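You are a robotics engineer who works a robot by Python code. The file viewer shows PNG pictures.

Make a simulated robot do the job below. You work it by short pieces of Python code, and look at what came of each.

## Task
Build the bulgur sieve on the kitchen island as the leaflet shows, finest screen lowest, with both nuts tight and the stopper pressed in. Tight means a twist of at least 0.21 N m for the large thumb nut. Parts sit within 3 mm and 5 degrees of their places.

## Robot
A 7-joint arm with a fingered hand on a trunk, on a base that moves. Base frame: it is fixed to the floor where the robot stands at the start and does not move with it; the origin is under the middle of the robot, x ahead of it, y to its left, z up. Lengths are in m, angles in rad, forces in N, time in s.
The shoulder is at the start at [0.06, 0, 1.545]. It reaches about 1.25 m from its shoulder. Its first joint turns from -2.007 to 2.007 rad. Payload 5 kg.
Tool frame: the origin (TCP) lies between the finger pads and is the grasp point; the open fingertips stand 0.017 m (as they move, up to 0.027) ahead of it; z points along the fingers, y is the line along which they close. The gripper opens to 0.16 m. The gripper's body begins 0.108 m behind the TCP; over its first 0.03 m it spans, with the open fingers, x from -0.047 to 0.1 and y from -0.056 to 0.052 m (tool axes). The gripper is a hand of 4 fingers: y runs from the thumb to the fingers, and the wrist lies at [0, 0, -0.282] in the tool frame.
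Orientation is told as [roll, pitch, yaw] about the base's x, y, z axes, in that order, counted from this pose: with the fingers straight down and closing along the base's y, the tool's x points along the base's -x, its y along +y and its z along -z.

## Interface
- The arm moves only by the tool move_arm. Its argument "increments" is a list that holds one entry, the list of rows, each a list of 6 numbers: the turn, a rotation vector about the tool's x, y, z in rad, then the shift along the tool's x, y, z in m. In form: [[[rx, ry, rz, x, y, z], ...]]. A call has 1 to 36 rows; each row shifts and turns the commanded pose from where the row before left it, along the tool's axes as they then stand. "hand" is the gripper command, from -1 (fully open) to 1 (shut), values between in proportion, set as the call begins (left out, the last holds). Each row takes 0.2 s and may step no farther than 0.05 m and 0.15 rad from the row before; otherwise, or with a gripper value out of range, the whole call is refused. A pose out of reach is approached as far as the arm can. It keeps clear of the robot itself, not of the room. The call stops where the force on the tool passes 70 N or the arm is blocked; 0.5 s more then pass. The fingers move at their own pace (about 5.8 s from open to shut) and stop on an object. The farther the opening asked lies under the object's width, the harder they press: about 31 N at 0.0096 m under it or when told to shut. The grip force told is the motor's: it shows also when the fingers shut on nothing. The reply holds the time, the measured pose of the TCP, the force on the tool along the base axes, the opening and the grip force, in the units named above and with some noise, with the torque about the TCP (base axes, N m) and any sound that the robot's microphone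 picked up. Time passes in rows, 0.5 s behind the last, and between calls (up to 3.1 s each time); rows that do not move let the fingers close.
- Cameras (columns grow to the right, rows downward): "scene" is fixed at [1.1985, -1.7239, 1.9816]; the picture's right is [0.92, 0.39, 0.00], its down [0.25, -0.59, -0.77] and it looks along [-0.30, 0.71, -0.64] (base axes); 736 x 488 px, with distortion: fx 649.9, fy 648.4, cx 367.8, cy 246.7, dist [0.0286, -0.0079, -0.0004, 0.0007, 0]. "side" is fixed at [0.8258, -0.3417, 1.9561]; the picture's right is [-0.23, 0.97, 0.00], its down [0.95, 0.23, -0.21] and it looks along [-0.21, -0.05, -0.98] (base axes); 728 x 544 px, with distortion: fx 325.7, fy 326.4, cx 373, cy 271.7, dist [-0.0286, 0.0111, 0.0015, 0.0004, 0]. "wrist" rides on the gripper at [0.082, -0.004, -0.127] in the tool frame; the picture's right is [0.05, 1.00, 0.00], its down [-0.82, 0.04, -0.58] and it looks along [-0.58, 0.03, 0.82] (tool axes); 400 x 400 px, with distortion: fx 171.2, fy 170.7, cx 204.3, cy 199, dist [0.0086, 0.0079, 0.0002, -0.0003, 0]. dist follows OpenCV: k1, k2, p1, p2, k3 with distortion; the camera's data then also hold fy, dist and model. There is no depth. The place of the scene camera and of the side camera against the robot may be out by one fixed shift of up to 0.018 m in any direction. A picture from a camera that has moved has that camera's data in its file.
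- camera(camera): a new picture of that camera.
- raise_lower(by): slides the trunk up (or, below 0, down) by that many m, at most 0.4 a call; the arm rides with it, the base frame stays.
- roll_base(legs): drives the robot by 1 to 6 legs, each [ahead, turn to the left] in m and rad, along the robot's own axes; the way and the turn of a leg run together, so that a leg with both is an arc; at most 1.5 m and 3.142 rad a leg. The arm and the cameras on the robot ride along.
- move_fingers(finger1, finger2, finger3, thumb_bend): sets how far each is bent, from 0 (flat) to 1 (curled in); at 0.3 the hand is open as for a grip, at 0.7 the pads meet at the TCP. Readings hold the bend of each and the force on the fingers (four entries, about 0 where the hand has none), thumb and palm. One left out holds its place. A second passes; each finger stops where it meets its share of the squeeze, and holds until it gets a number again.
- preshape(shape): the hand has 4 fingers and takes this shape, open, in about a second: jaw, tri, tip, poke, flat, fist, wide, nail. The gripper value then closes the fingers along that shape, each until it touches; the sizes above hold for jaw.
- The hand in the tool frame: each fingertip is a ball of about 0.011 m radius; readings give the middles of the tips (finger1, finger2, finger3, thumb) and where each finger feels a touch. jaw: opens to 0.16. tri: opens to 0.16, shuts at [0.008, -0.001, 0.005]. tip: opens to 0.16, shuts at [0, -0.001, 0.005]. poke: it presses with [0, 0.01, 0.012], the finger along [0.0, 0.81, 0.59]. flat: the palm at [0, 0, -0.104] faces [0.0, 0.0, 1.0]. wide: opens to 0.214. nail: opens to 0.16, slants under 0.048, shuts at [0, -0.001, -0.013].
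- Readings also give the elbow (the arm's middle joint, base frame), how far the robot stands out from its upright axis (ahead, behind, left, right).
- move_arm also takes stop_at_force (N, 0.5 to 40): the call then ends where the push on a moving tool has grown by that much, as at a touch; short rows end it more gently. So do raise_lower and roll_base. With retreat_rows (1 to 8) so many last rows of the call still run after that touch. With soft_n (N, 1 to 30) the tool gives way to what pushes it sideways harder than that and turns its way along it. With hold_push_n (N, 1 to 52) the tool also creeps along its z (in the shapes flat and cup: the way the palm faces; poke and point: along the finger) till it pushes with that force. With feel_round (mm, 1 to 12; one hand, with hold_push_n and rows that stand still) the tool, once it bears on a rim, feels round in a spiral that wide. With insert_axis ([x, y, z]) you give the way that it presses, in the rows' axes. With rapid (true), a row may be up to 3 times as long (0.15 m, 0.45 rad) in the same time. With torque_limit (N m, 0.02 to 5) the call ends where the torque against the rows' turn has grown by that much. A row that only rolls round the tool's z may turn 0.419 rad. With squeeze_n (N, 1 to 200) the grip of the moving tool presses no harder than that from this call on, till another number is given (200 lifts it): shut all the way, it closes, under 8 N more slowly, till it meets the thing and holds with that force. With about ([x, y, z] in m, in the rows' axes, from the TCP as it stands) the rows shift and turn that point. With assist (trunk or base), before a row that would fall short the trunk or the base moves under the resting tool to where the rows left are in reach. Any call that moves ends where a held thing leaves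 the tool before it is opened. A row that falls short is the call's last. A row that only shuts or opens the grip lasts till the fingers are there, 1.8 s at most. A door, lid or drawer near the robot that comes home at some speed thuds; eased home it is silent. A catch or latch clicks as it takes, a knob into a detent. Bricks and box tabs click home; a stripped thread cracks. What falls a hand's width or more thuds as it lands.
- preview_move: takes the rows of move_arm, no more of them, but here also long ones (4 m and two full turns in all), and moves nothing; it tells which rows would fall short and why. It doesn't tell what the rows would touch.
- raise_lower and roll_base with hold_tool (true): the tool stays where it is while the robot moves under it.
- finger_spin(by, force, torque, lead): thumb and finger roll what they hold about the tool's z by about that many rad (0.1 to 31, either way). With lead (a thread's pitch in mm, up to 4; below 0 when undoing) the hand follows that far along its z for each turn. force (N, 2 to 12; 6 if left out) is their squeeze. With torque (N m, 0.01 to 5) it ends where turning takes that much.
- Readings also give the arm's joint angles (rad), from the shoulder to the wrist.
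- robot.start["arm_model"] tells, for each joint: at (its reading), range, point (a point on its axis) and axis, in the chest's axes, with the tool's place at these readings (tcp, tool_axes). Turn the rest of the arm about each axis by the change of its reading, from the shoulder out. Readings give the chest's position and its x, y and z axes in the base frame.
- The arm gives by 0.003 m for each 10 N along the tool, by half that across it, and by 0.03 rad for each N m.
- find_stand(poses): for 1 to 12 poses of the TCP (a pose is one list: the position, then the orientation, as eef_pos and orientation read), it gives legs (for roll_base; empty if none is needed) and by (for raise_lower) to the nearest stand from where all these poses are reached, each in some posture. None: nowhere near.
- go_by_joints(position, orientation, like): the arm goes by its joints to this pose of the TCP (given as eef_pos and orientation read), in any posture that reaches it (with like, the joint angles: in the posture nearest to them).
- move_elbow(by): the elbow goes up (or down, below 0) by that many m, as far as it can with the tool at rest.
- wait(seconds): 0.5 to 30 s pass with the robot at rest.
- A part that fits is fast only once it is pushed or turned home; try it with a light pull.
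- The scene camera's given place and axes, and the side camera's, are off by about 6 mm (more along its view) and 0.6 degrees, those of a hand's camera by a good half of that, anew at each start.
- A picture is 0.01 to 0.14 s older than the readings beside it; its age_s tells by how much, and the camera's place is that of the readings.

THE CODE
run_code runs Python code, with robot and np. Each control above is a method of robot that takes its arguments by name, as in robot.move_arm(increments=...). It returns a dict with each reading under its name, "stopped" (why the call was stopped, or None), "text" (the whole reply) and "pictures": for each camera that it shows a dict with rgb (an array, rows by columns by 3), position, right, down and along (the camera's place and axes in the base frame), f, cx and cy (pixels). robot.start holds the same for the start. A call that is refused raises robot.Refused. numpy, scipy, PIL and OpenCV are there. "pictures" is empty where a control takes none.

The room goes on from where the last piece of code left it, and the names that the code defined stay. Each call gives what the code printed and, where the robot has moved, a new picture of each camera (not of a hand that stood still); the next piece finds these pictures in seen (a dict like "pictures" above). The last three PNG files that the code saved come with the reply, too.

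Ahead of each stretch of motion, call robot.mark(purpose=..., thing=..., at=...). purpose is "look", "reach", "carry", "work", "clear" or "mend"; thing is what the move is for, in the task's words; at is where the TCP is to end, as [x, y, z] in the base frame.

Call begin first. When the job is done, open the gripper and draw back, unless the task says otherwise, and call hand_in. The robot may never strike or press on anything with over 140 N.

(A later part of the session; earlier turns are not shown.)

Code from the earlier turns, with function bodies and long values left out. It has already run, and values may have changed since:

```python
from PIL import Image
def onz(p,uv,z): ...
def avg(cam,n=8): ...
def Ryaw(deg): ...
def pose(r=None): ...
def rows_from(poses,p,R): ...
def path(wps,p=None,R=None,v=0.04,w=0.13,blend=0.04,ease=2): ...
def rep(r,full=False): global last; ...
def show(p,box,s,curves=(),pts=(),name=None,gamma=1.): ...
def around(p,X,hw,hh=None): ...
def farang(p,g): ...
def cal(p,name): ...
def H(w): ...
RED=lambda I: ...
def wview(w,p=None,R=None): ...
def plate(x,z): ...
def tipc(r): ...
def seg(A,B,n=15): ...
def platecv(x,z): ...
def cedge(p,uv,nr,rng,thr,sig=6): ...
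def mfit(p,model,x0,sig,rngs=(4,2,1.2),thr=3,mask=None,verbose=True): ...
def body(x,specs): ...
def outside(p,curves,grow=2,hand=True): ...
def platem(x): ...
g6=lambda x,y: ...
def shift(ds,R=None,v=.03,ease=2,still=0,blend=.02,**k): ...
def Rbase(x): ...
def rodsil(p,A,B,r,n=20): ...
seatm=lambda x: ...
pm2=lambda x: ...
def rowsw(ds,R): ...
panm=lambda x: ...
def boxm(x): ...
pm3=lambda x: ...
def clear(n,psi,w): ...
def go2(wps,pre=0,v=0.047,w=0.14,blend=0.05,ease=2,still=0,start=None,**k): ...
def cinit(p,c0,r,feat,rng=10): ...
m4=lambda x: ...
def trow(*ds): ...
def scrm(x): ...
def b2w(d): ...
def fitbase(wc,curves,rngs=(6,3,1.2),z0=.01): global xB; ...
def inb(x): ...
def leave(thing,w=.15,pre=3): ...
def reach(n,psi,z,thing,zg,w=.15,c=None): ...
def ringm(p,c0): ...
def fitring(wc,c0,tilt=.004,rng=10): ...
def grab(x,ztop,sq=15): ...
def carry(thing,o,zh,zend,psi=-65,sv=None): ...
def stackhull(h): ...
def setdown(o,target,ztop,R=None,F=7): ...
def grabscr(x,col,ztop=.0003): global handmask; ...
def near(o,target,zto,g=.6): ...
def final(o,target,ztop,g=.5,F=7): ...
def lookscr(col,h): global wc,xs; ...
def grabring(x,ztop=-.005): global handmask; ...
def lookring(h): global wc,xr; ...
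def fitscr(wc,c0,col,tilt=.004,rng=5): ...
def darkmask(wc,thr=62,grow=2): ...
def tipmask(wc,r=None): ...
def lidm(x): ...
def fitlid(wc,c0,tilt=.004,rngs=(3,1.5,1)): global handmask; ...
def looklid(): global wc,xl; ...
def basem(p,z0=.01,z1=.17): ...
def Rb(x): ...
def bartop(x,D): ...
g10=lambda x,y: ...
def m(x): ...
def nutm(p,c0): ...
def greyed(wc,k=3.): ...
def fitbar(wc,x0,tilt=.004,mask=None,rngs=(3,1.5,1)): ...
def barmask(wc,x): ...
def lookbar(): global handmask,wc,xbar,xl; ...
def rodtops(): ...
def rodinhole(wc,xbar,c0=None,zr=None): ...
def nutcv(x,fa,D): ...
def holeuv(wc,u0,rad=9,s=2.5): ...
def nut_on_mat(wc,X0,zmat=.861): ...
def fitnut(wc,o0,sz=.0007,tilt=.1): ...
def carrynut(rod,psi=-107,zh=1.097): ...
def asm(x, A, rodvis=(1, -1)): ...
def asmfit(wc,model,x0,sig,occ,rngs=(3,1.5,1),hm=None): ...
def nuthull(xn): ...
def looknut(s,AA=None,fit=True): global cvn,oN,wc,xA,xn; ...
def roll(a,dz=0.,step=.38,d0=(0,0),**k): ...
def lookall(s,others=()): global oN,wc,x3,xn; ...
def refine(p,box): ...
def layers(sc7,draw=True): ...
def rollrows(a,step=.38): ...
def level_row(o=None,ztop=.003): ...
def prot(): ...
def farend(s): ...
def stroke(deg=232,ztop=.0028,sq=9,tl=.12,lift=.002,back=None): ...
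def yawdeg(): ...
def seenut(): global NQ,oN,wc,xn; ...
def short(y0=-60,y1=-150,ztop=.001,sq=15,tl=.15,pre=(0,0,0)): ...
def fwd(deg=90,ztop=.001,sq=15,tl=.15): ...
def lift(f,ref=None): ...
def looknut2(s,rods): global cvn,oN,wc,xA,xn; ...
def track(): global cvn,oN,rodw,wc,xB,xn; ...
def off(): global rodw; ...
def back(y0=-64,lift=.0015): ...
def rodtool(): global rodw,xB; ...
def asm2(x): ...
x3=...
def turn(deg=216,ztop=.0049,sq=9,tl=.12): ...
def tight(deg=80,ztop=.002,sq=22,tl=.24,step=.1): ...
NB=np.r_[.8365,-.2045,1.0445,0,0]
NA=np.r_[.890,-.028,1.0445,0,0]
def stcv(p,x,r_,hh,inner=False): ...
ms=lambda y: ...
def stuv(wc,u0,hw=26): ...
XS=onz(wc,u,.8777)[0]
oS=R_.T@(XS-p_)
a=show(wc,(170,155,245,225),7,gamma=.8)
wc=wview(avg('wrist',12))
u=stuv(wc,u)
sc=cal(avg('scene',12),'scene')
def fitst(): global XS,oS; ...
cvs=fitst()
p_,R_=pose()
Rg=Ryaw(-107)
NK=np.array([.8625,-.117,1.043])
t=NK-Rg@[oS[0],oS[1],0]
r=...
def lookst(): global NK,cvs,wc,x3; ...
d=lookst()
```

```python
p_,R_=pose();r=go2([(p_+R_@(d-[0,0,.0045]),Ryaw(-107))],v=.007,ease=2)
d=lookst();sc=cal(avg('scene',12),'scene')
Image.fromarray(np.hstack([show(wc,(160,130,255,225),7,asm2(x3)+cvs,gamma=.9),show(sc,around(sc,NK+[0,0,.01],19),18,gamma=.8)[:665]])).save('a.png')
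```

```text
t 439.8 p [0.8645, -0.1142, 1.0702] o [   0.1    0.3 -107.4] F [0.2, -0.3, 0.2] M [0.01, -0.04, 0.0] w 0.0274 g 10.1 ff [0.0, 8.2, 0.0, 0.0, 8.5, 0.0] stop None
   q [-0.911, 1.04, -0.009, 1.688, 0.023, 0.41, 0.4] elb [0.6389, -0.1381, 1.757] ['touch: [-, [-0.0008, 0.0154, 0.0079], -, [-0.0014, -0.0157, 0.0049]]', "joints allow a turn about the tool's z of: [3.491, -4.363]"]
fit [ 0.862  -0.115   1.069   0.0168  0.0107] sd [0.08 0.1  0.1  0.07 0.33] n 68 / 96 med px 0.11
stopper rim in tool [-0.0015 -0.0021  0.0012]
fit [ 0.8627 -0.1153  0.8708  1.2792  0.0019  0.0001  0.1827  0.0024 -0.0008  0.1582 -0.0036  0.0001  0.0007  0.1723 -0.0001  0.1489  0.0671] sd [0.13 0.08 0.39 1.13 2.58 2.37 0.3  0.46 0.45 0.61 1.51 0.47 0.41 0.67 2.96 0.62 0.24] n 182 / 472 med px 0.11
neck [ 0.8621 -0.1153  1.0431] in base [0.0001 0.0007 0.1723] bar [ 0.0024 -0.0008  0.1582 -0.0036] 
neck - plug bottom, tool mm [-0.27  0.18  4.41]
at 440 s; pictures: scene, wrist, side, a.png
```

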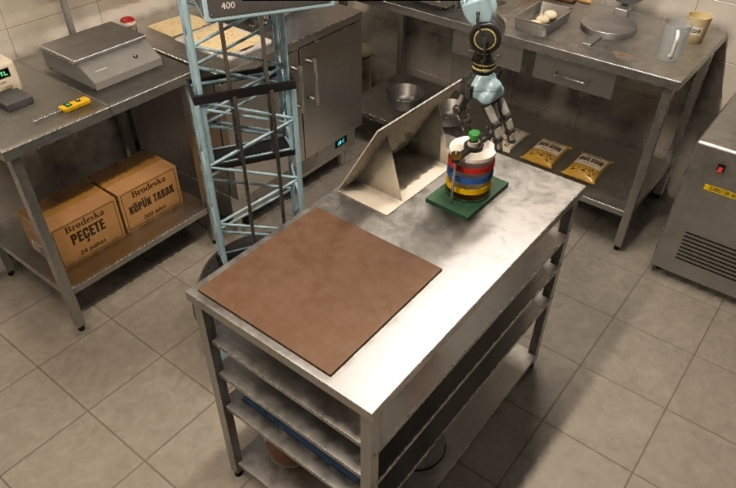

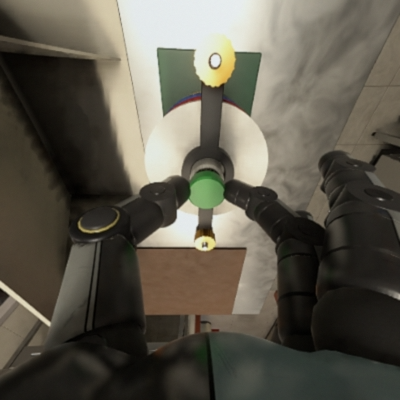

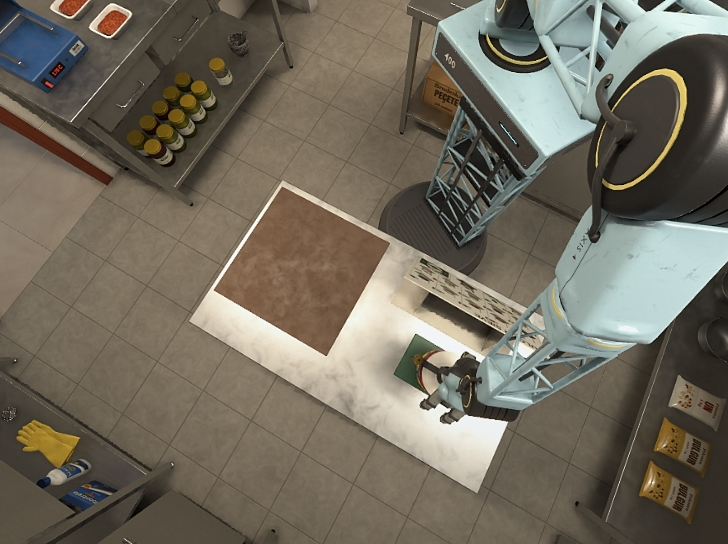

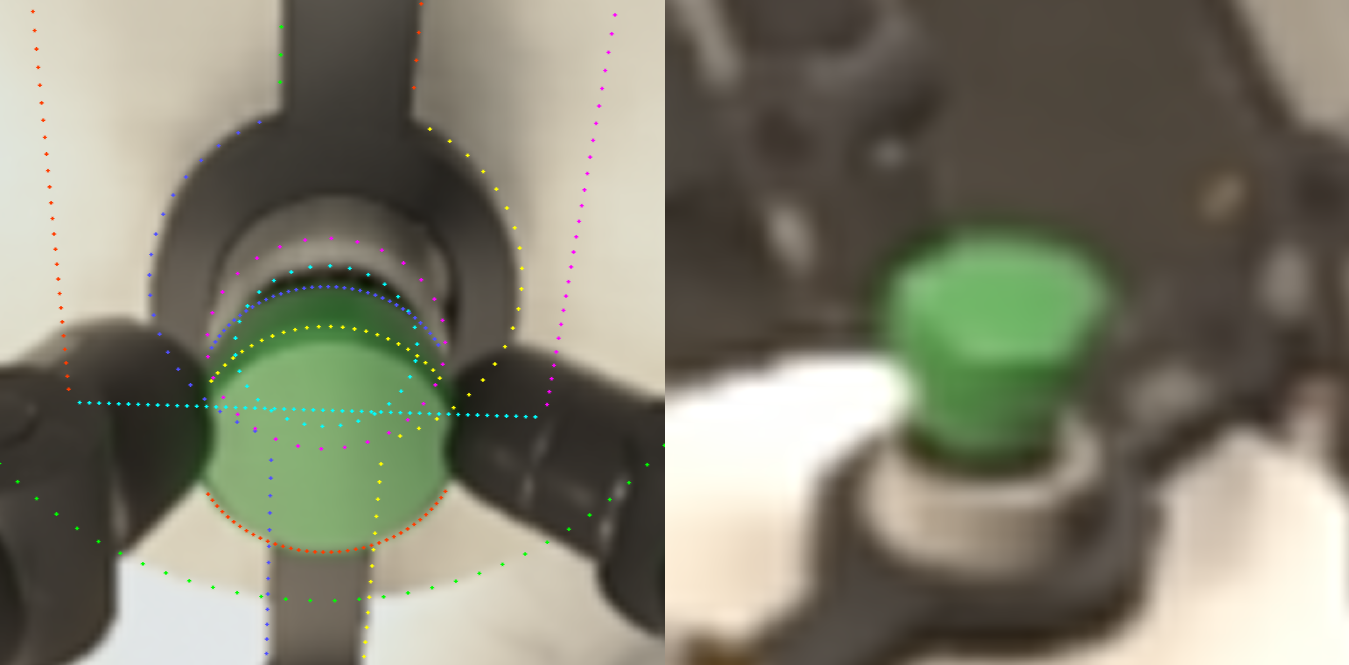

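```python
r=rep(robot.move_arm(increments=[trow([-.0003,.0002,.0015],*[[0,0,.0015]]*10)],stop_at_force=4))
def viewst():
    global sc
    d=lookst();sc=cal(avg('scene',12),'scene')
    im=np.hstack([show(wc,(160,130,255,225),7,gamma=.9),show(sc,around(sc,[.862,-.1153,1.053],19),18,gamma=.8)[:665]]);Image.fromarray(im).save('a.png');return d,im
d,im1=viewst()
```

```text
t 442.7 p [0.8653, -0.1149, 1.0554] o [   0.2    0.3 -107.4] F [2.3, 0.0, -1.8] M [0.02, -0.04, 0.0] w 0.0274 g 9.5 ff [0.1, 9.7, 0.0, 0.0, 8.0, 0.0] stop stopped in row 11: the force on the tool changed by as much as was asked; the commanded pose now lies on the row's line, as far along as the tool got
   q [-0.909, 1.063, -0.009, 1.677, 0.023, 0.396, 0.4] elb [0.6479, -0.1378, 1.7445] ['touch: [-, [-0.0013, 0.016, 0.0068], -, [-0.0011, -0.0166, 0.0055]]', "joints allow a turn about the tool's z of: [3.491, -4.363]", 'heard: snap', "stopped in row 11: the force on the tool changed by as much as was asked; the commanded pose now lies on the row's line, as far along as the tool got"]
fit [ 0.8628 -0.1168  1.0542  0.016   0.0143] sd [0.07 0.08 0.1  0.04 0.21] n 89 / 96 med px 0.17
stopper rim in tool [-0.0026 -0.0018  0.0012]
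fit [ 0.8637 -0.1157  0.8701  1.2805  0.0002  0.0005  0.1827  0.0025 -0.0006  0.1581 -0.0047  0.0006  0.0009  0.1706 -0.0006  0.15    0.0666] sd [0.13 0.08 0.37 1.1  2.44 2.75 0.3  0.44 0.52 0.62 1.4  0.46 0.46 0.71 2.94 0.63 0.27] n 176 / 472 med px 0.1
neck [ 0.8631 -0.1148  1.0407] in base [0.0006 0.0009 0.1706] bar [ 0.0025 -0.0006  0.1581 -0.0047] 
neck - plug bottom, tool mm [ 2.02 -0.3  -7.99]
at 443 s; pictures: scene, wrist, side, a.png
```

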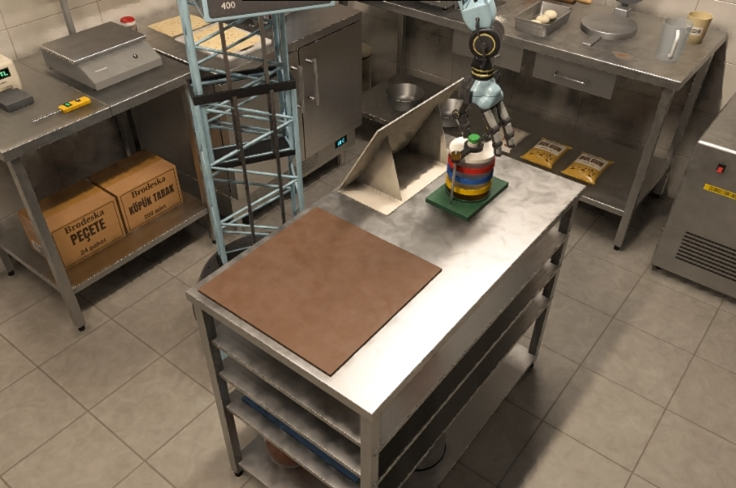

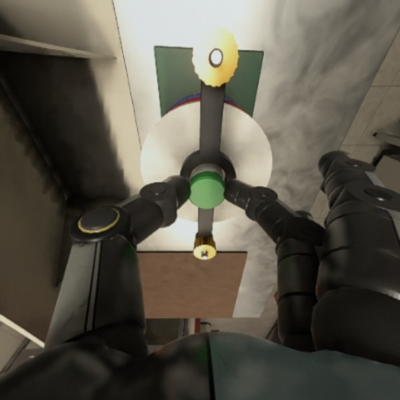

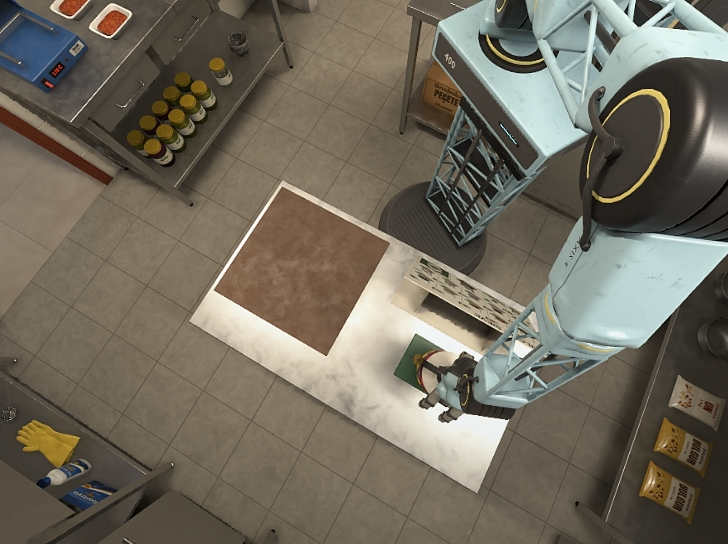

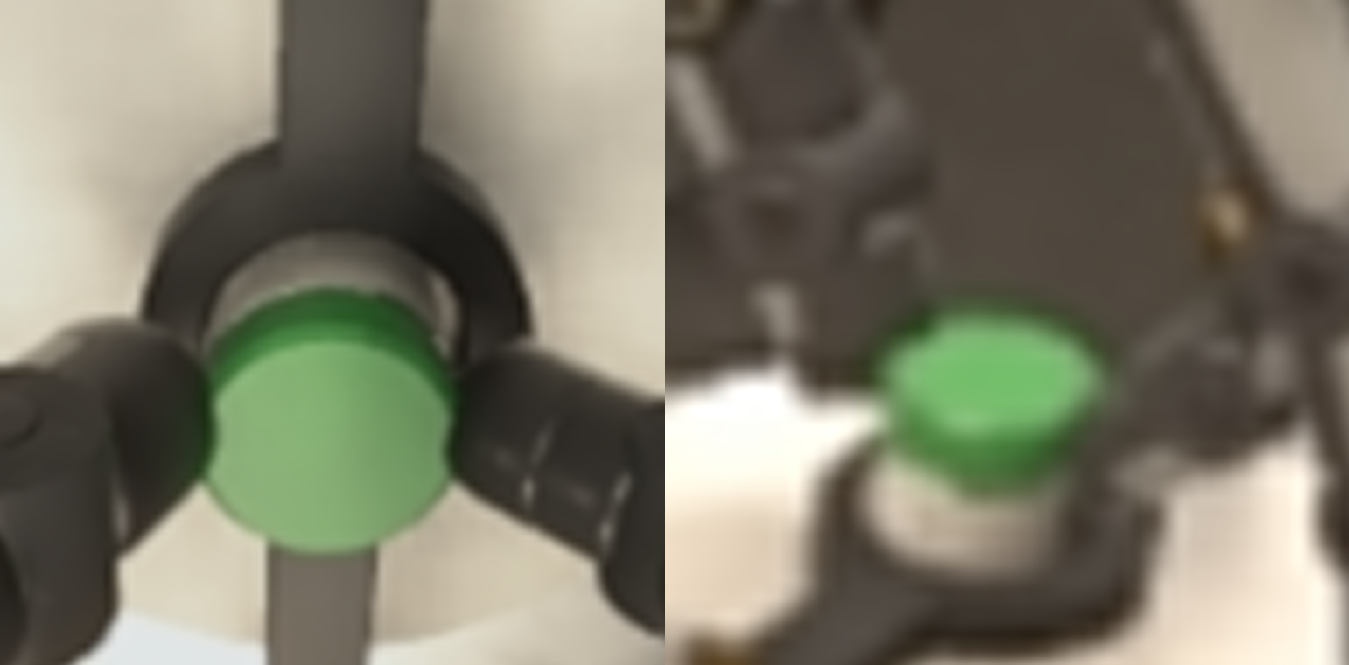

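```python
robot.mark(purpose='work',thing='green stopper',at=[.8645,-.115,1.053])
r=rep(robot.move_arm(increments=[[[0.]*6]*7],hand=1,squeeze_n=24,hold_push_n=15))
d,im2=viewst();Image.fromarray(np.vstack([im1,im2])).save('a.png')
```

```text
t 444.4 p [0.8661, -0.1144, 1.0539] o [   0.3    0.2 -107.4] F [-0.4, 2.1, 15.7] M [-0.05, -0.05, 0.01] w 0.0284 g 23.8 ff [0.1, 25.0, 0.0, 0.0, 26.5, 0.0] stop None
   q [-0.909, 1.068, -0.009, 1.674, 0.023, 0.393, 0.398] elb [0.645, -0.1364, 1.7439] ['mean force: [-0.31, 1.77, 13.3]', 'touch: [-, [-0.0011, 0.0163, 0.006], -, [-0.0013, -0.0163, 0.0041]]', "joints allow a turn about the tool's z of: [3.491, -4.363]"]
fit [ 0.8633 -0.1176  1.0527  0.0163  0.0153] sd [0.06 0.09 0.1  0.05 0.21] n 96 / 96 med px 0.22
stopper rim in tool [-0.0039 -0.0017  0.0012]
fit [ 0.8644 -0.1158  0.8702  1.28   -0.      0.0002  0.1827  0.003  -0.0007  0.158  -0.0042  0.0001  0.0007  0.1728 -0.0005  0.1486  0.0673] sd [0.13 0.08 0.36 1.1  2.47 2.83 0.3  0.44 0.54 0.61 1.4  0.5  0.47 1.   2.93 0.77 0.33] n 165 / 472 med px 0.1
neck [ 0.8638 -0.1154  1.043 ] in base [0.0001 0.0007 0.1728] bar [ 0.003  -0.0007  0.158  -0.0042] 
neck - plug bottom, tool mm [  2.22  -0.12 -11.81]
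at 444 s; pictures: scene, wrist, side, a.png
```

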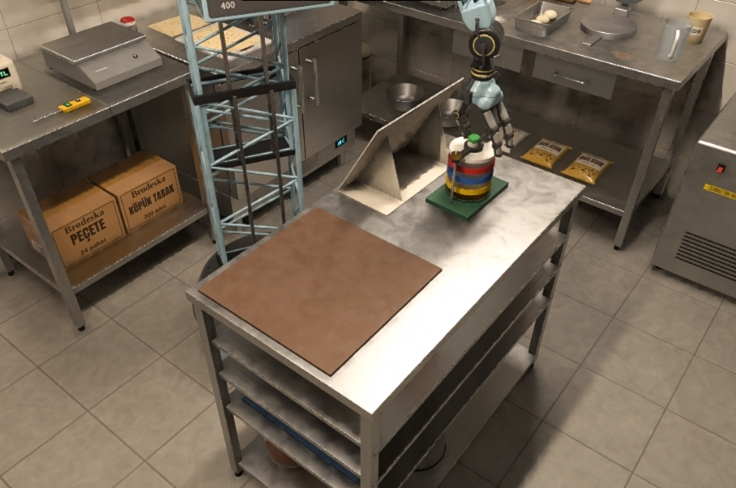

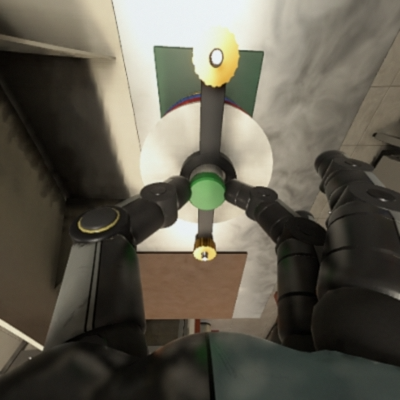

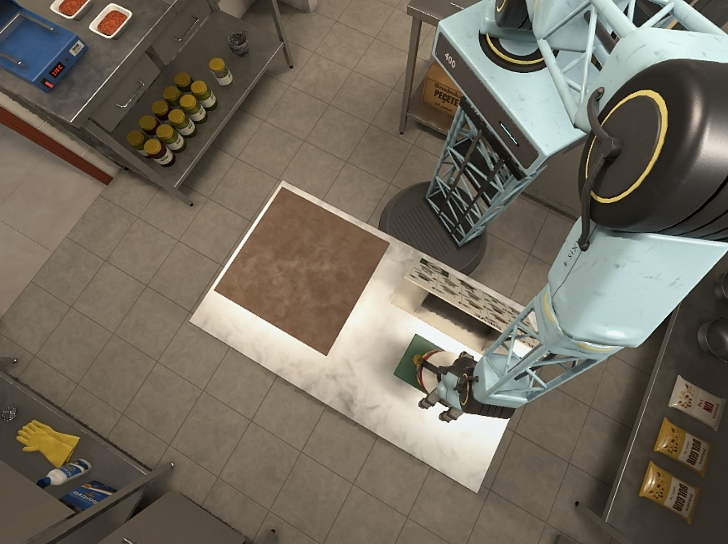

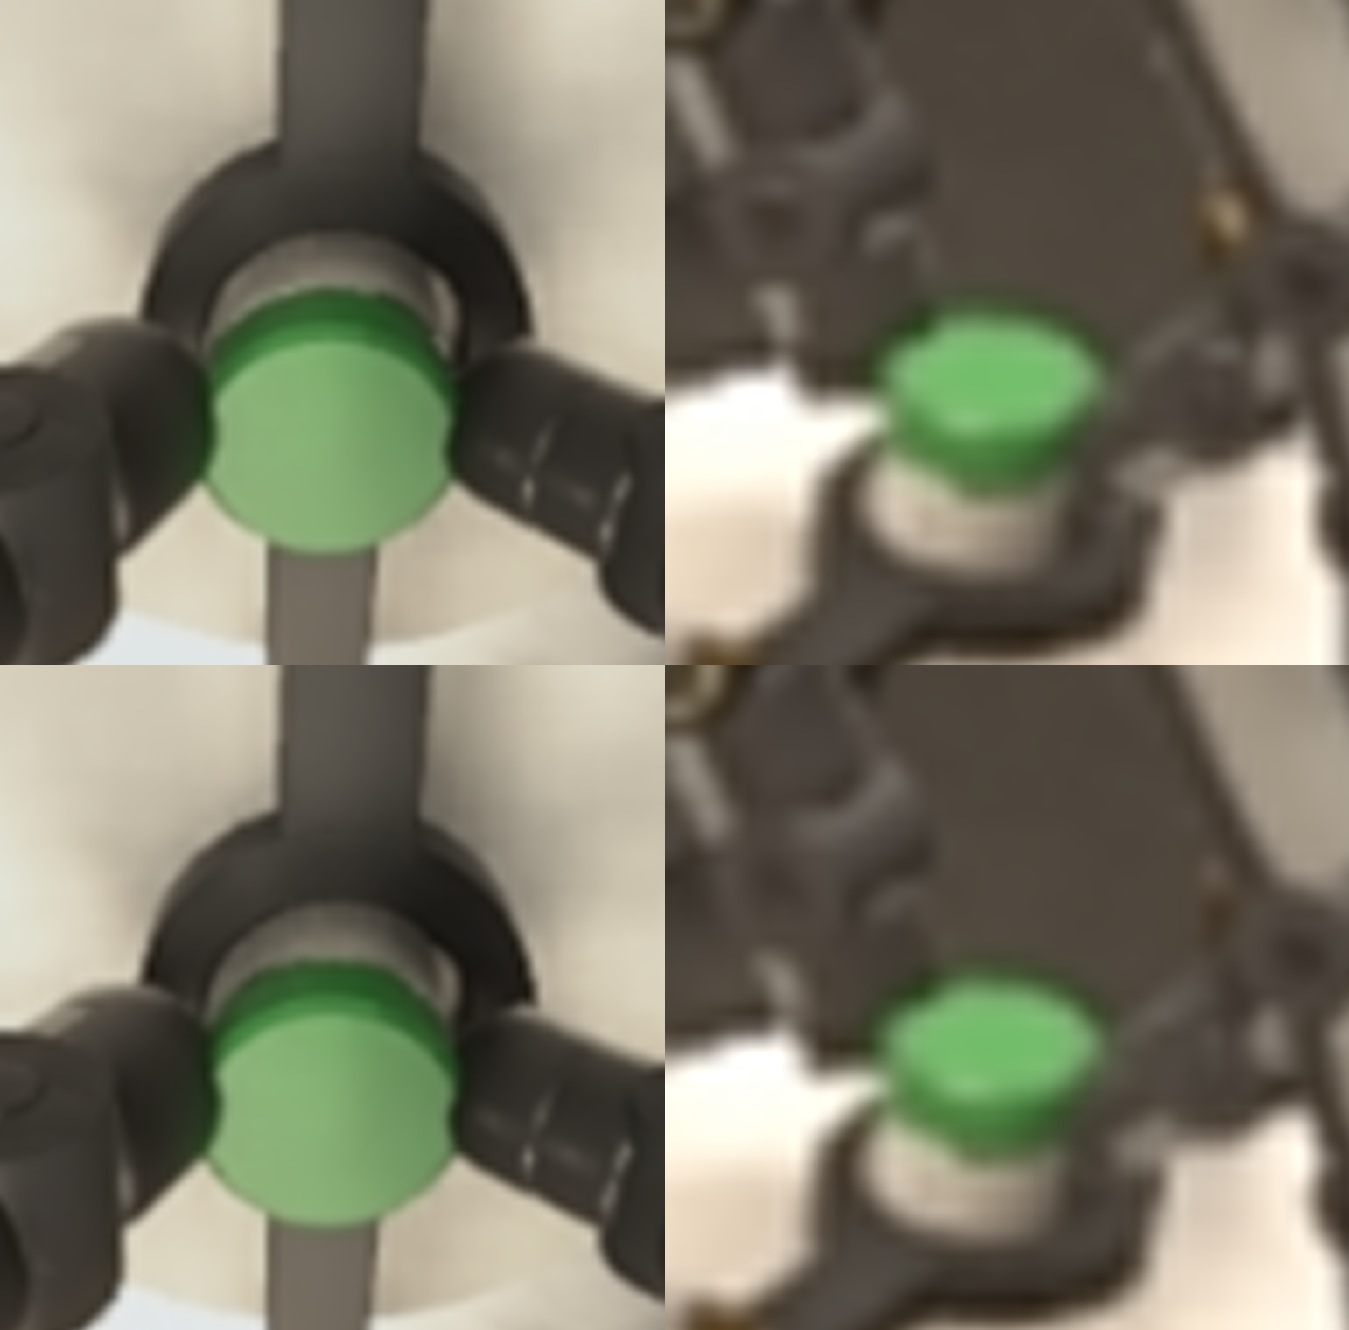

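```python
r=rep(robot.move_arm(increments=[trow(*[[0,0,-.0019]]*3)+[[0.]*6]*3]))
d,im3=viewst();Image.fromarray(np.vstack([im2,im3])).save('a.png')
```

```text
t 445.7 p [0.865, -0.1133, 1.0549] o [   0.3    0.2 -107.4] F [-1.3, 0.1, 3.0] M [-0.04, -0.08, -0.01] w 0.0279 g 23.9 ff [0.1, 22.8, 0.0, 0.0, 22.9, 0.1] stop None
   q [-0.911, 1.066, -0.009, 1.676, 0.023, 0.394, 0.4] elb [0.6447, -0.1364, 1.7445] ['mean force: [-0.38, -0.36, 3.31]', 'touch: [-, [-0.0005, 0.0164, 0.0064], -, [-0.0005, -0.0158, 0.0046]]', "joints allow a turn about the tool's z of: [3.491, -4.363]"]
fit [ 0.8624 -0.1162  1.0537  0.0162  0.0147] sd [0.07 0.08 0.1  0.04 0.21] n 94 / 96 med px 0.21
stopper rim in tool [-0.0036 -0.0016  0.0012]
fit [ 0.8635 -0.1146  0.8707  1.2808  0.0001  0.0009  0.1827  0.0028 -0.0004  0.1578 -0.0049 -0.      0.001   0.1728 -0.0004  0.1485  0.0672] sd [0.13 0.08 0.36 1.09 2.45 2.82 0.3  0.45 0.53 0.62 1.43 0.5  0.47 1.   2.94 0.77 0.33] n 170 / 472 med px 0.1
neck [ 0.8627 -0.1143  1.0435] in base [-0.      0.001   0.1728] bar [ 0.0028 -0.0004  0.1578 -0.0049] 
neck - plug bottom, tool mm [  1.9   -0.21 -11.3 ]
at 446 s; pictures: scene, wrist, side, a.png
```

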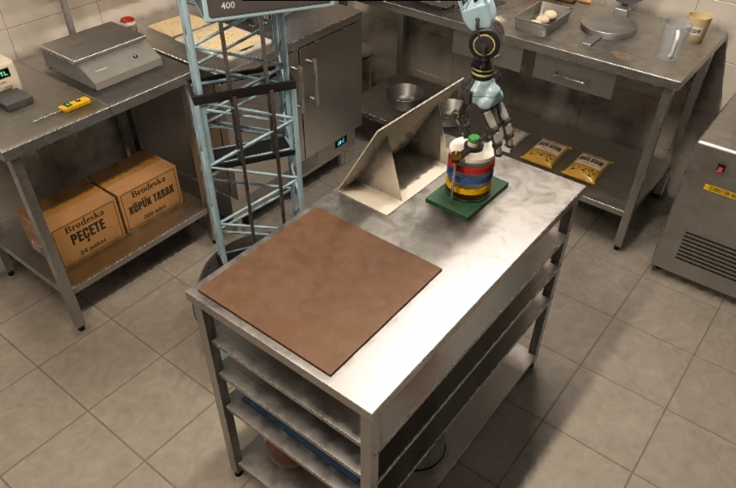

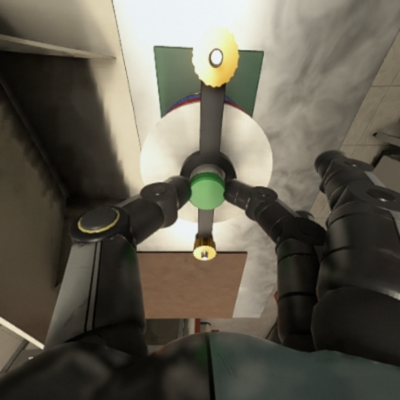

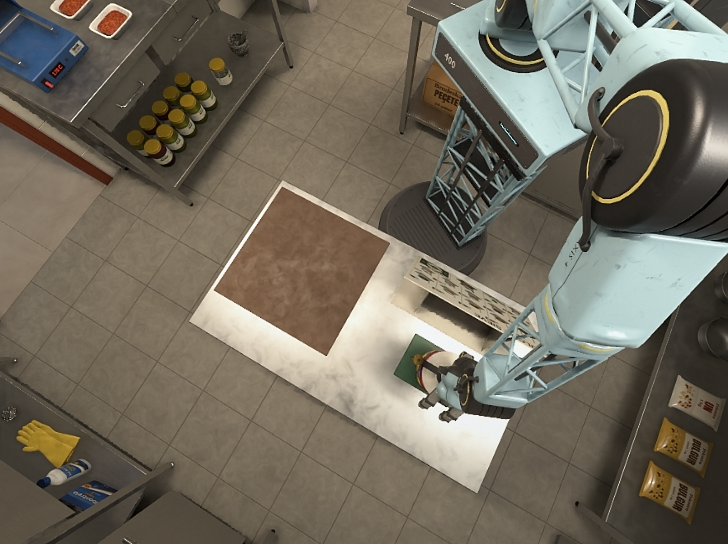

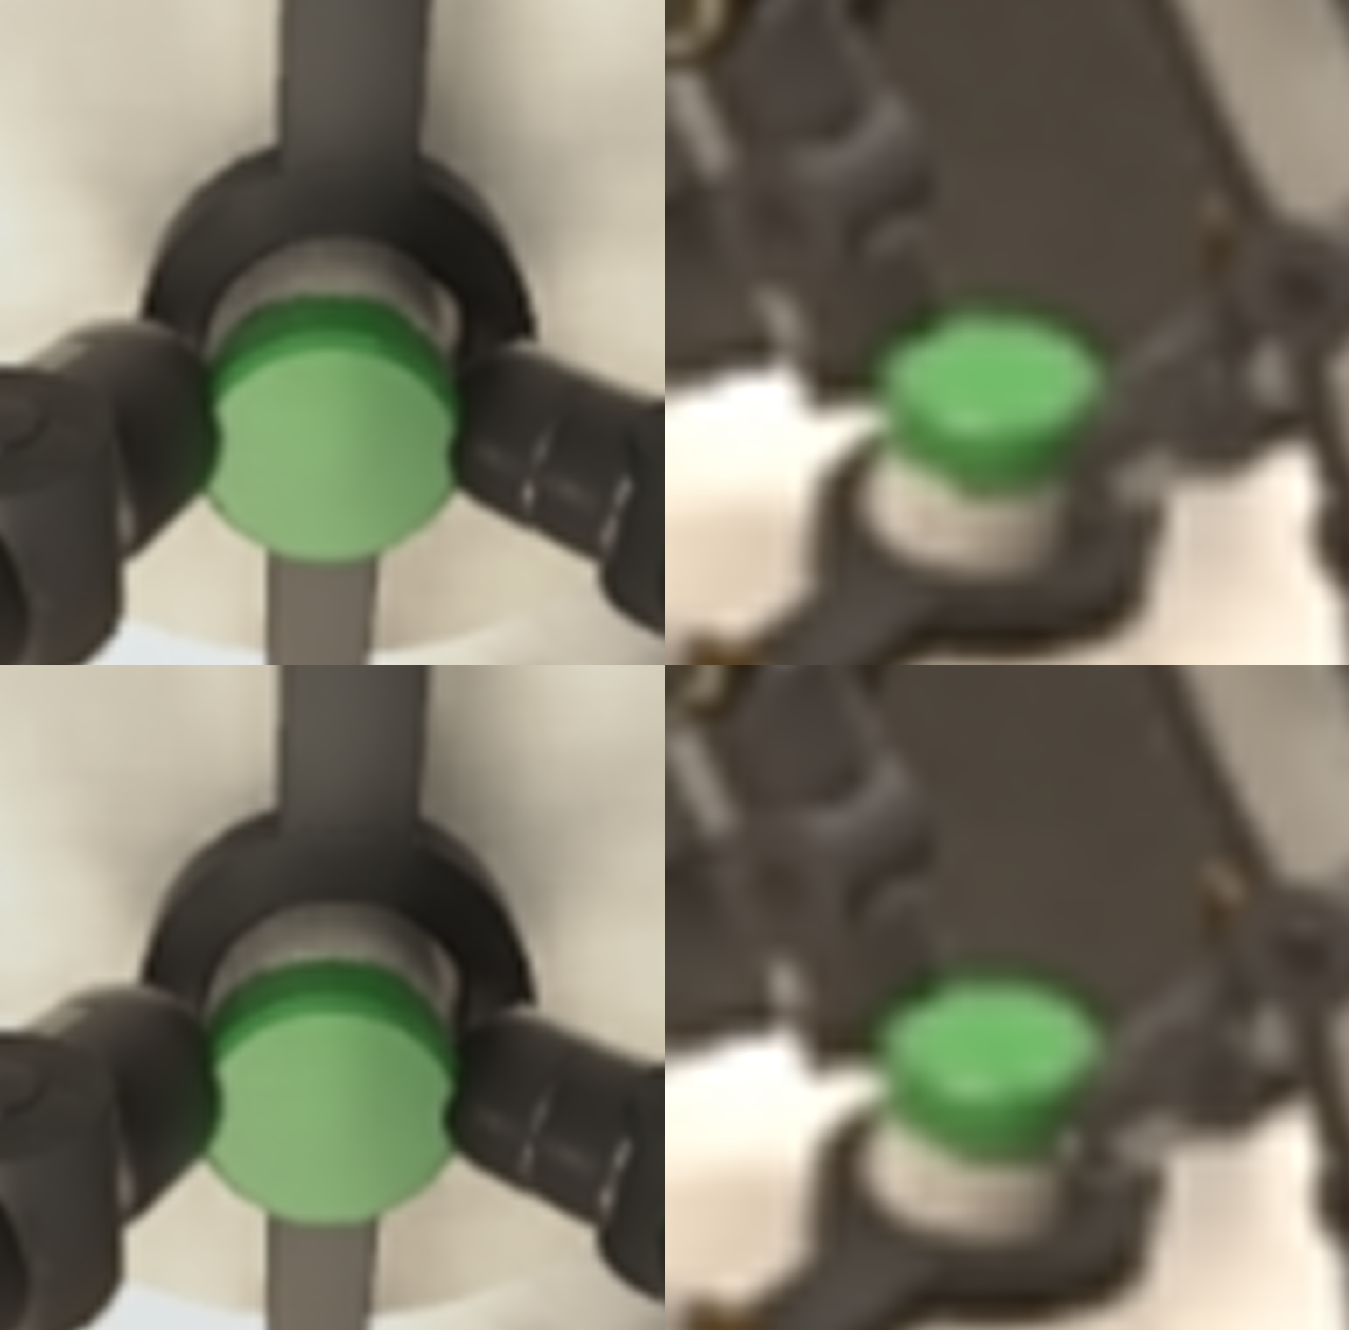

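```python
r=rep(robot.move_arm(increments=[trow(*[[0,0,-.0013]]*2)+[[0.]*6]*3]))
d,im4=viewst();Image.fromarray(np.vstack([im3,im4])).save('a.png')
```

```text
t 446.8 p [0.8648, -0.1133, 1.0552] o [   0.3    0.2 -107.4] F [2.1, -0.4, -1.2] M [-0.04, -0.08, -0.01] w 0.0278 g 23.9 ff [0.0, 22.5, 0.1, 0.1, 20.3, 0.1] stop None
   q [-0.909, 1.065, -0.009, 1.679, 0.023, 0.393, 0.4] elb [0.6429, -0.1375, 1.7423] ['mean force: [2.04, 0.25, -1.59]', 'touch: [-, [-0.001, 0.0162, 0.0058], -, [-0.0011, -0.0163, 0.0055]]', "joints allow a turn about the tool's z of: [3.491, -4.363]"]
fit [ 0.8624 -0.1159  1.054   0.0161  0.015 ] sd [0.07 0.08 0.1  0.05 0.21] n 93 / 96 med px 0.21
stopper rim in tool [-0.0032 -0.0015  0.0012]
fit [ 0.8633 -0.1146  0.8706  1.2805  0.0003 -0.0004  0.1827  0.003  -0.0007  0.1579 -0.0051  0.0001  0.0007  0.1728 -0.0004  0.1485  0.0672] sd [0.13 0.08 0.36 1.11 2.46 2.82 0.3  0.45 0.53 0.62 1.42 0.5  0.47 1.   2.94 0.77 0.33] n 167 / 472 med px 0.1
neck [ 0.8625 -0.1143  1.0434] in base [0.0001 0.0007 0.1728] bar [ 0.003  -0.0007  0.1579 -0.0051] 
neck - plug bottom, tool mm [  1.62  -0.27 -10.96]
at 447 s; pictures: scene, wrist, side, a.png
```

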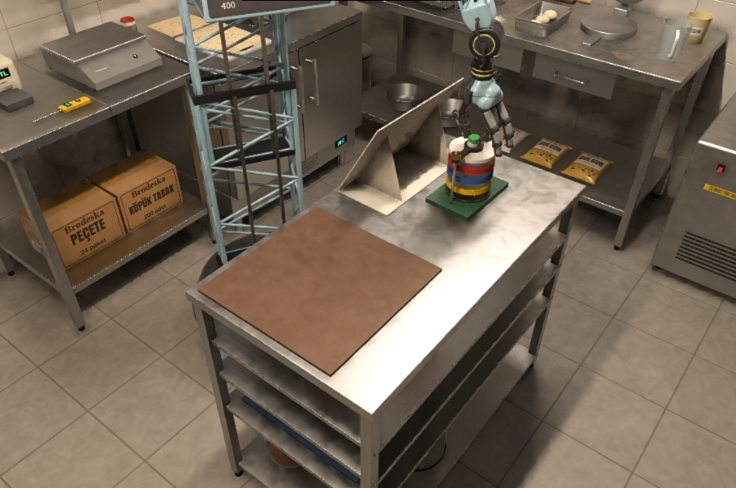

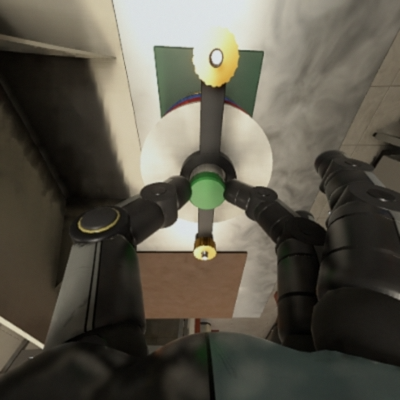

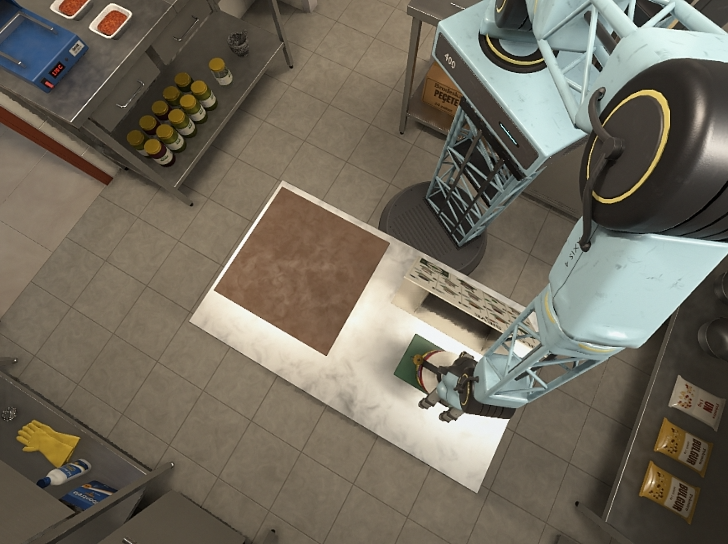

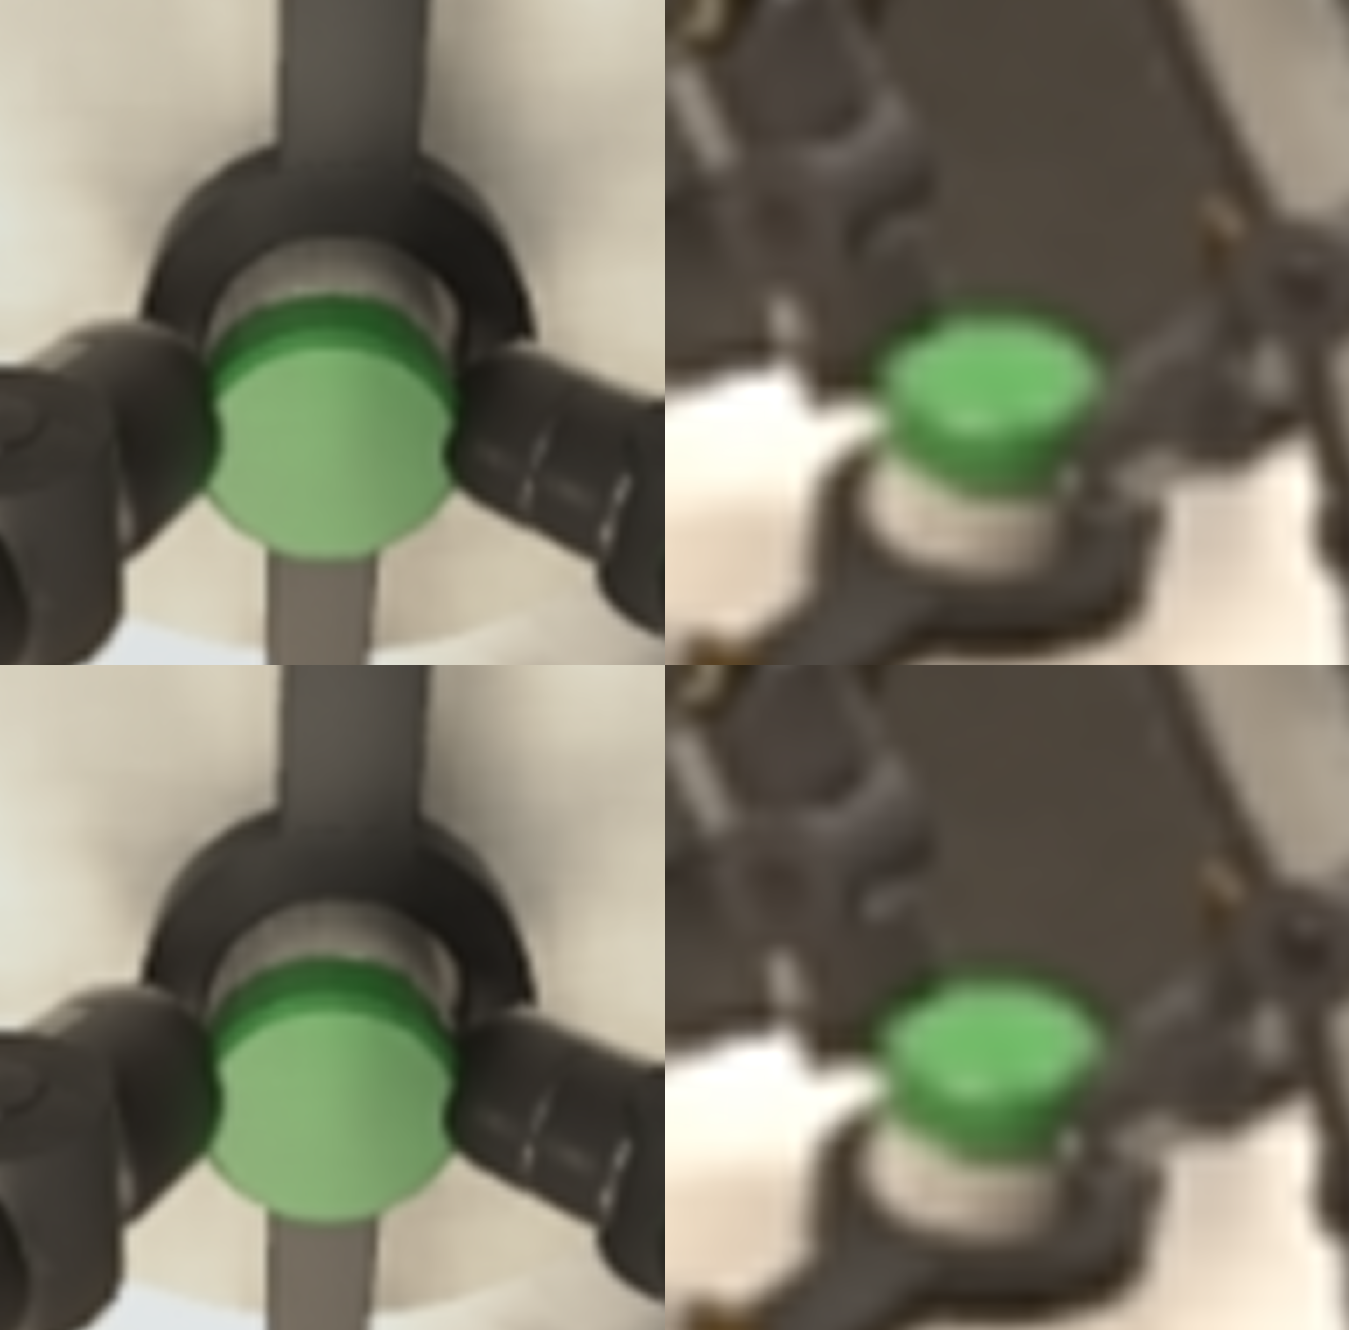

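```python
r=rep(robot.move_arm(increments=[trow([0,.0006,-.0006])+[[0.]*6]*4]))
d,im5=viewst();Image.fromarray(np.vstack([im3,im5])).save('a.png')
```

```text
t 447.9 p [0.8646, -0.1145, 1.0548] o [   0.2    0.2 -107.4] F [-1.0, 1.4, -5.8] M [-0.02, -0.06, -0.02] w 0.0275 g 23.6 ff [0.0, 20.0, 0.1, 0.0, 21.3, 0.0] stop None
   q [-0.909, 1.065, -0.009, 1.677, 0.023, 0.396, 0.398] elb [0.6435, -0.1356, 1.7449] ['mean force: [-0.53, 1.84, -6.47]', 'touch: [-, [-0.0001, 0.0162, 0.0071], -, [-0.0007, -0.0161, 0.0057]]', "joints allow a turn about the tool's z of: [3.491, -4.189]"]
fit [ 0.8618 -0.1167  1.0536  0.0161  0.0143] sd [0.06 0.08 0.1  0.04 0.2 ] n 96 / 96 med px 0.19
stopper rim in tool [-0.0029 -0.002   0.0012]
fit [ 0.8624 -0.1156  0.8697  1.2803 -0.0011  0.0013  0.1827  0.0026 -0.0006  0.1582 -0.0057  0.001   0.0008  0.1696  0.0004  0.1506  0.0663] sd [0.13 0.08 0.37 1.12 2.46 2.77 0.3  0.44 0.53 0.61 1.42 0.46 0.47 0.71 2.94 0.62 0.27] n 171 / 472 med px 0.11
neck [ 0.8621 -0.1142  1.0393] in base [0.001  0.0008 0.1696] bar [ 0.0026 -0.0006  0.1582 -0.0057] 
neck - plug bottom, tool mm [ 2.49 -0.39 -7.2 ]
at 448 s; pictures: scene, wrist, side, a.png
```

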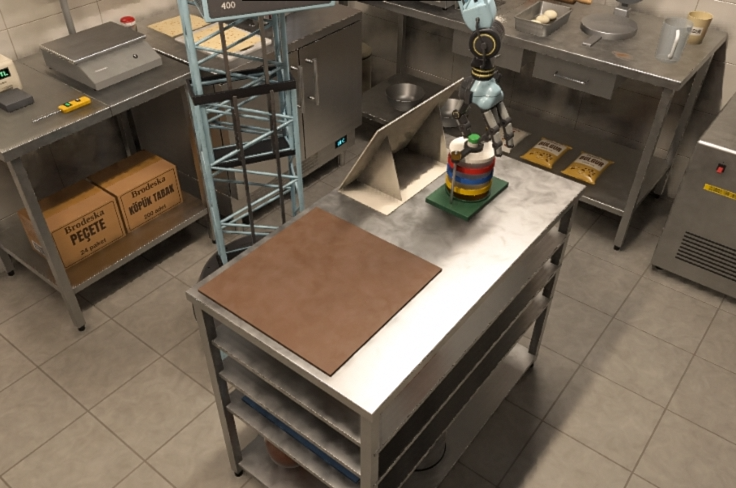

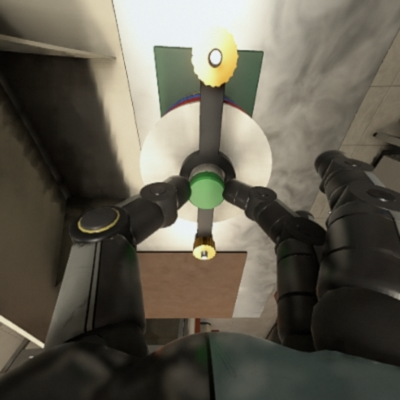

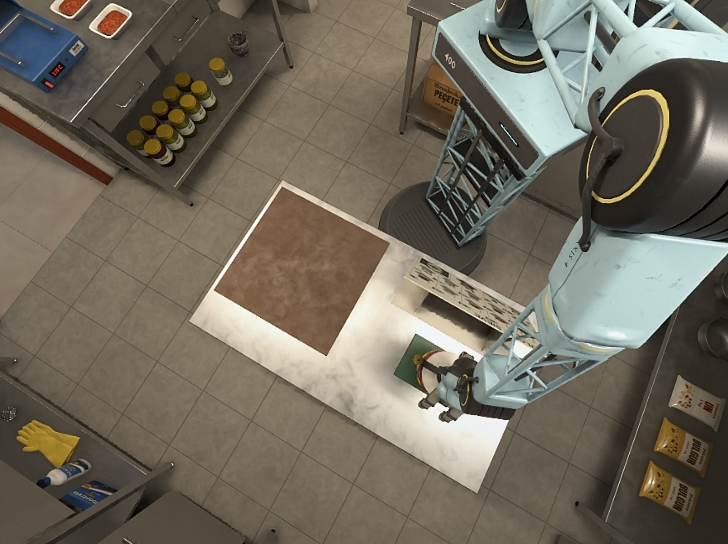

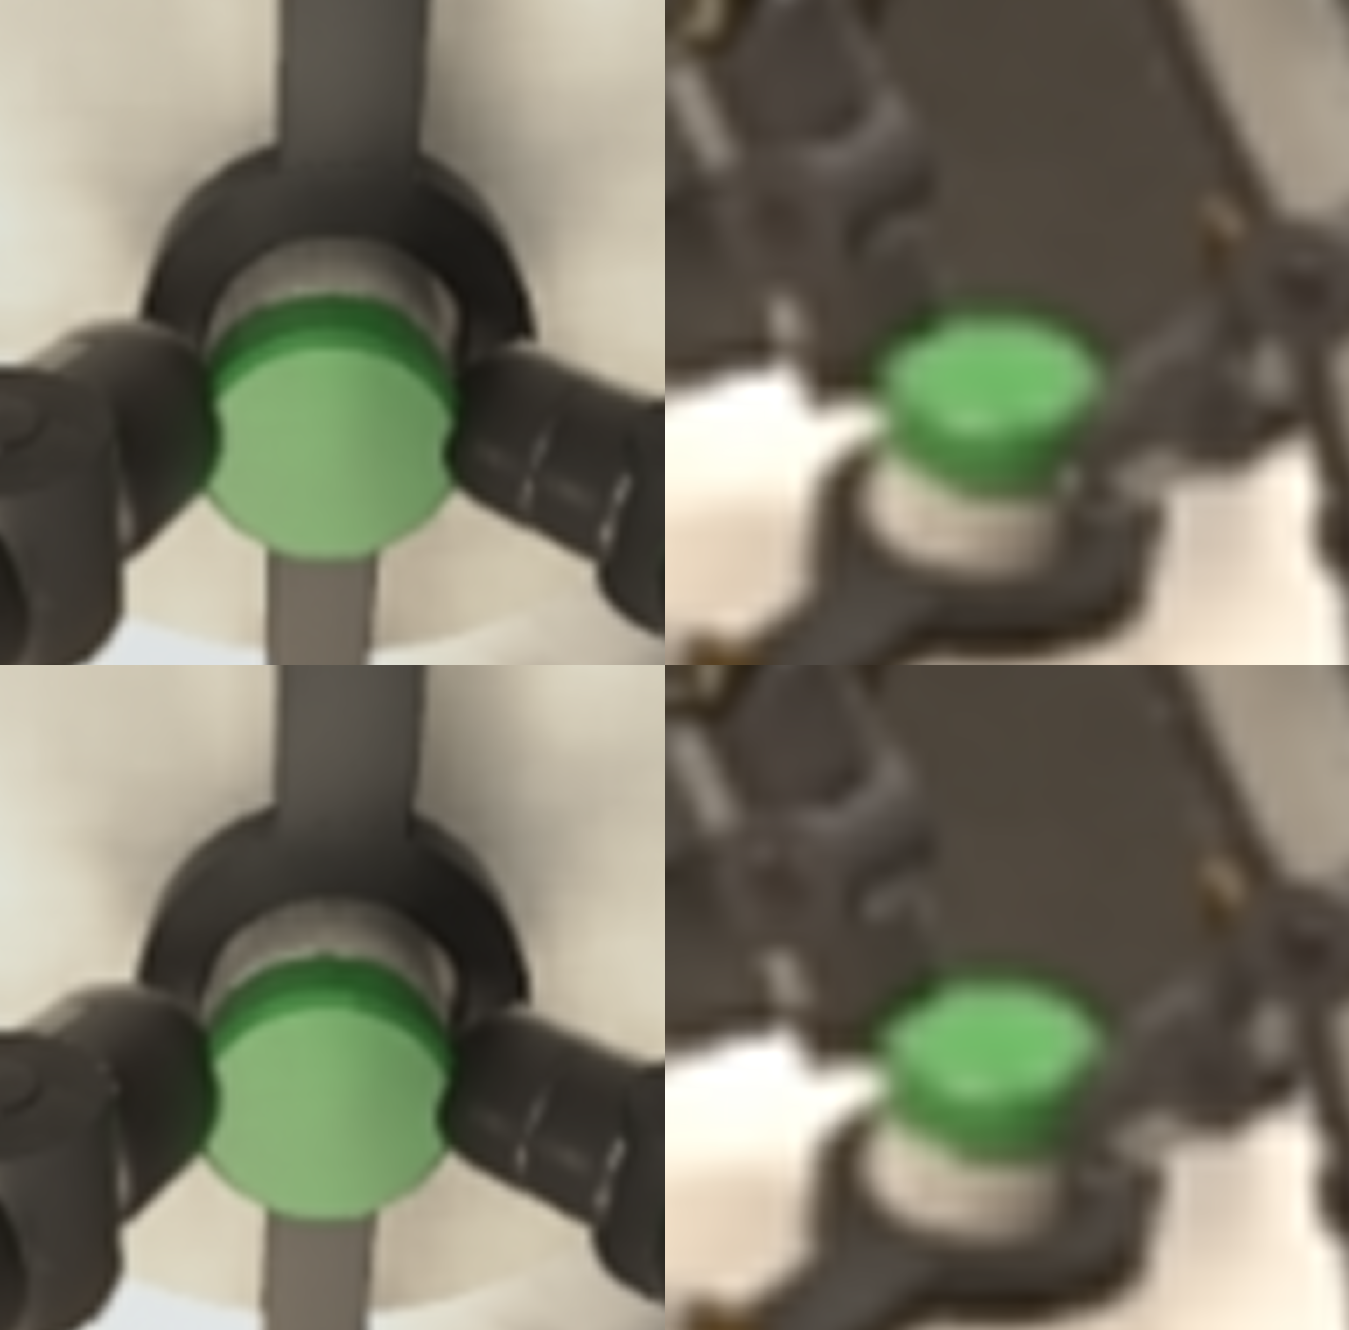

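```python
robot.mark(purpose='clear',thing='green stopper',at=[.82,-.26,1.19])
p_,R_=pose();p1=p_+R_@[0,0,.002]
rows=trow([0,0,.002])+[[0.]*6]*4+rows_from(path([(p1+[0,0,.075],R_),([.82,-.26,1.19],R_)],p1,R_,.04,.14,.03,3),p1,R_)+[[0.]*6]*2
r=rep(robot.move_arm(increments=[rows],hand=-1,squeeze_n=200))
sc=cal(avg('scene',16),'scene');sd=cal(avg('side',16),'side');wc=wview(avg('wrist',12))
Image.fromarray(np.hstack([show(sc,(420,115,512,222),8,gamma=.8),show(sd,(385,320,495,427),8)])).save('a.png')
show(wc,(110,0,310,200),5,name='b.png',gamma=.9);_=layers(sc)
```

```text
t 451.2 p [0.8195, -0.2614, 1.1929] o [   0.1    0.1 -107.3] F [-0.1, 0.4, -0.3] M [0.01, 0.01, 0.0] w 0.1599 g 0.1 ff [0.1, 0.0, 0.0, 0.0, 0.1, 0.1] stop None
   q [-0.67, 0.782, 0.01, 1.883, -0.019, 0.476, 0.209] elb [0.5728, -0.2388, 1.8606] ['mean force: [-0.11, -0.11, -0.06]', "joints allow a turn about the tool's z of: [3.665, -4.189]"]
yel v, dh (mm) [ 1.8  2.2 -4.1]
blue v, dh (mm) [ 1.1  1.7 -2.6]
red v, dh (mm) [ 1.4 -0.1 -1.9]
lid v, dh (mm) [ 1.2 -2.8 -0.3]
at 451 s; pictures: scene, wrist, side, a.png, b.png
```

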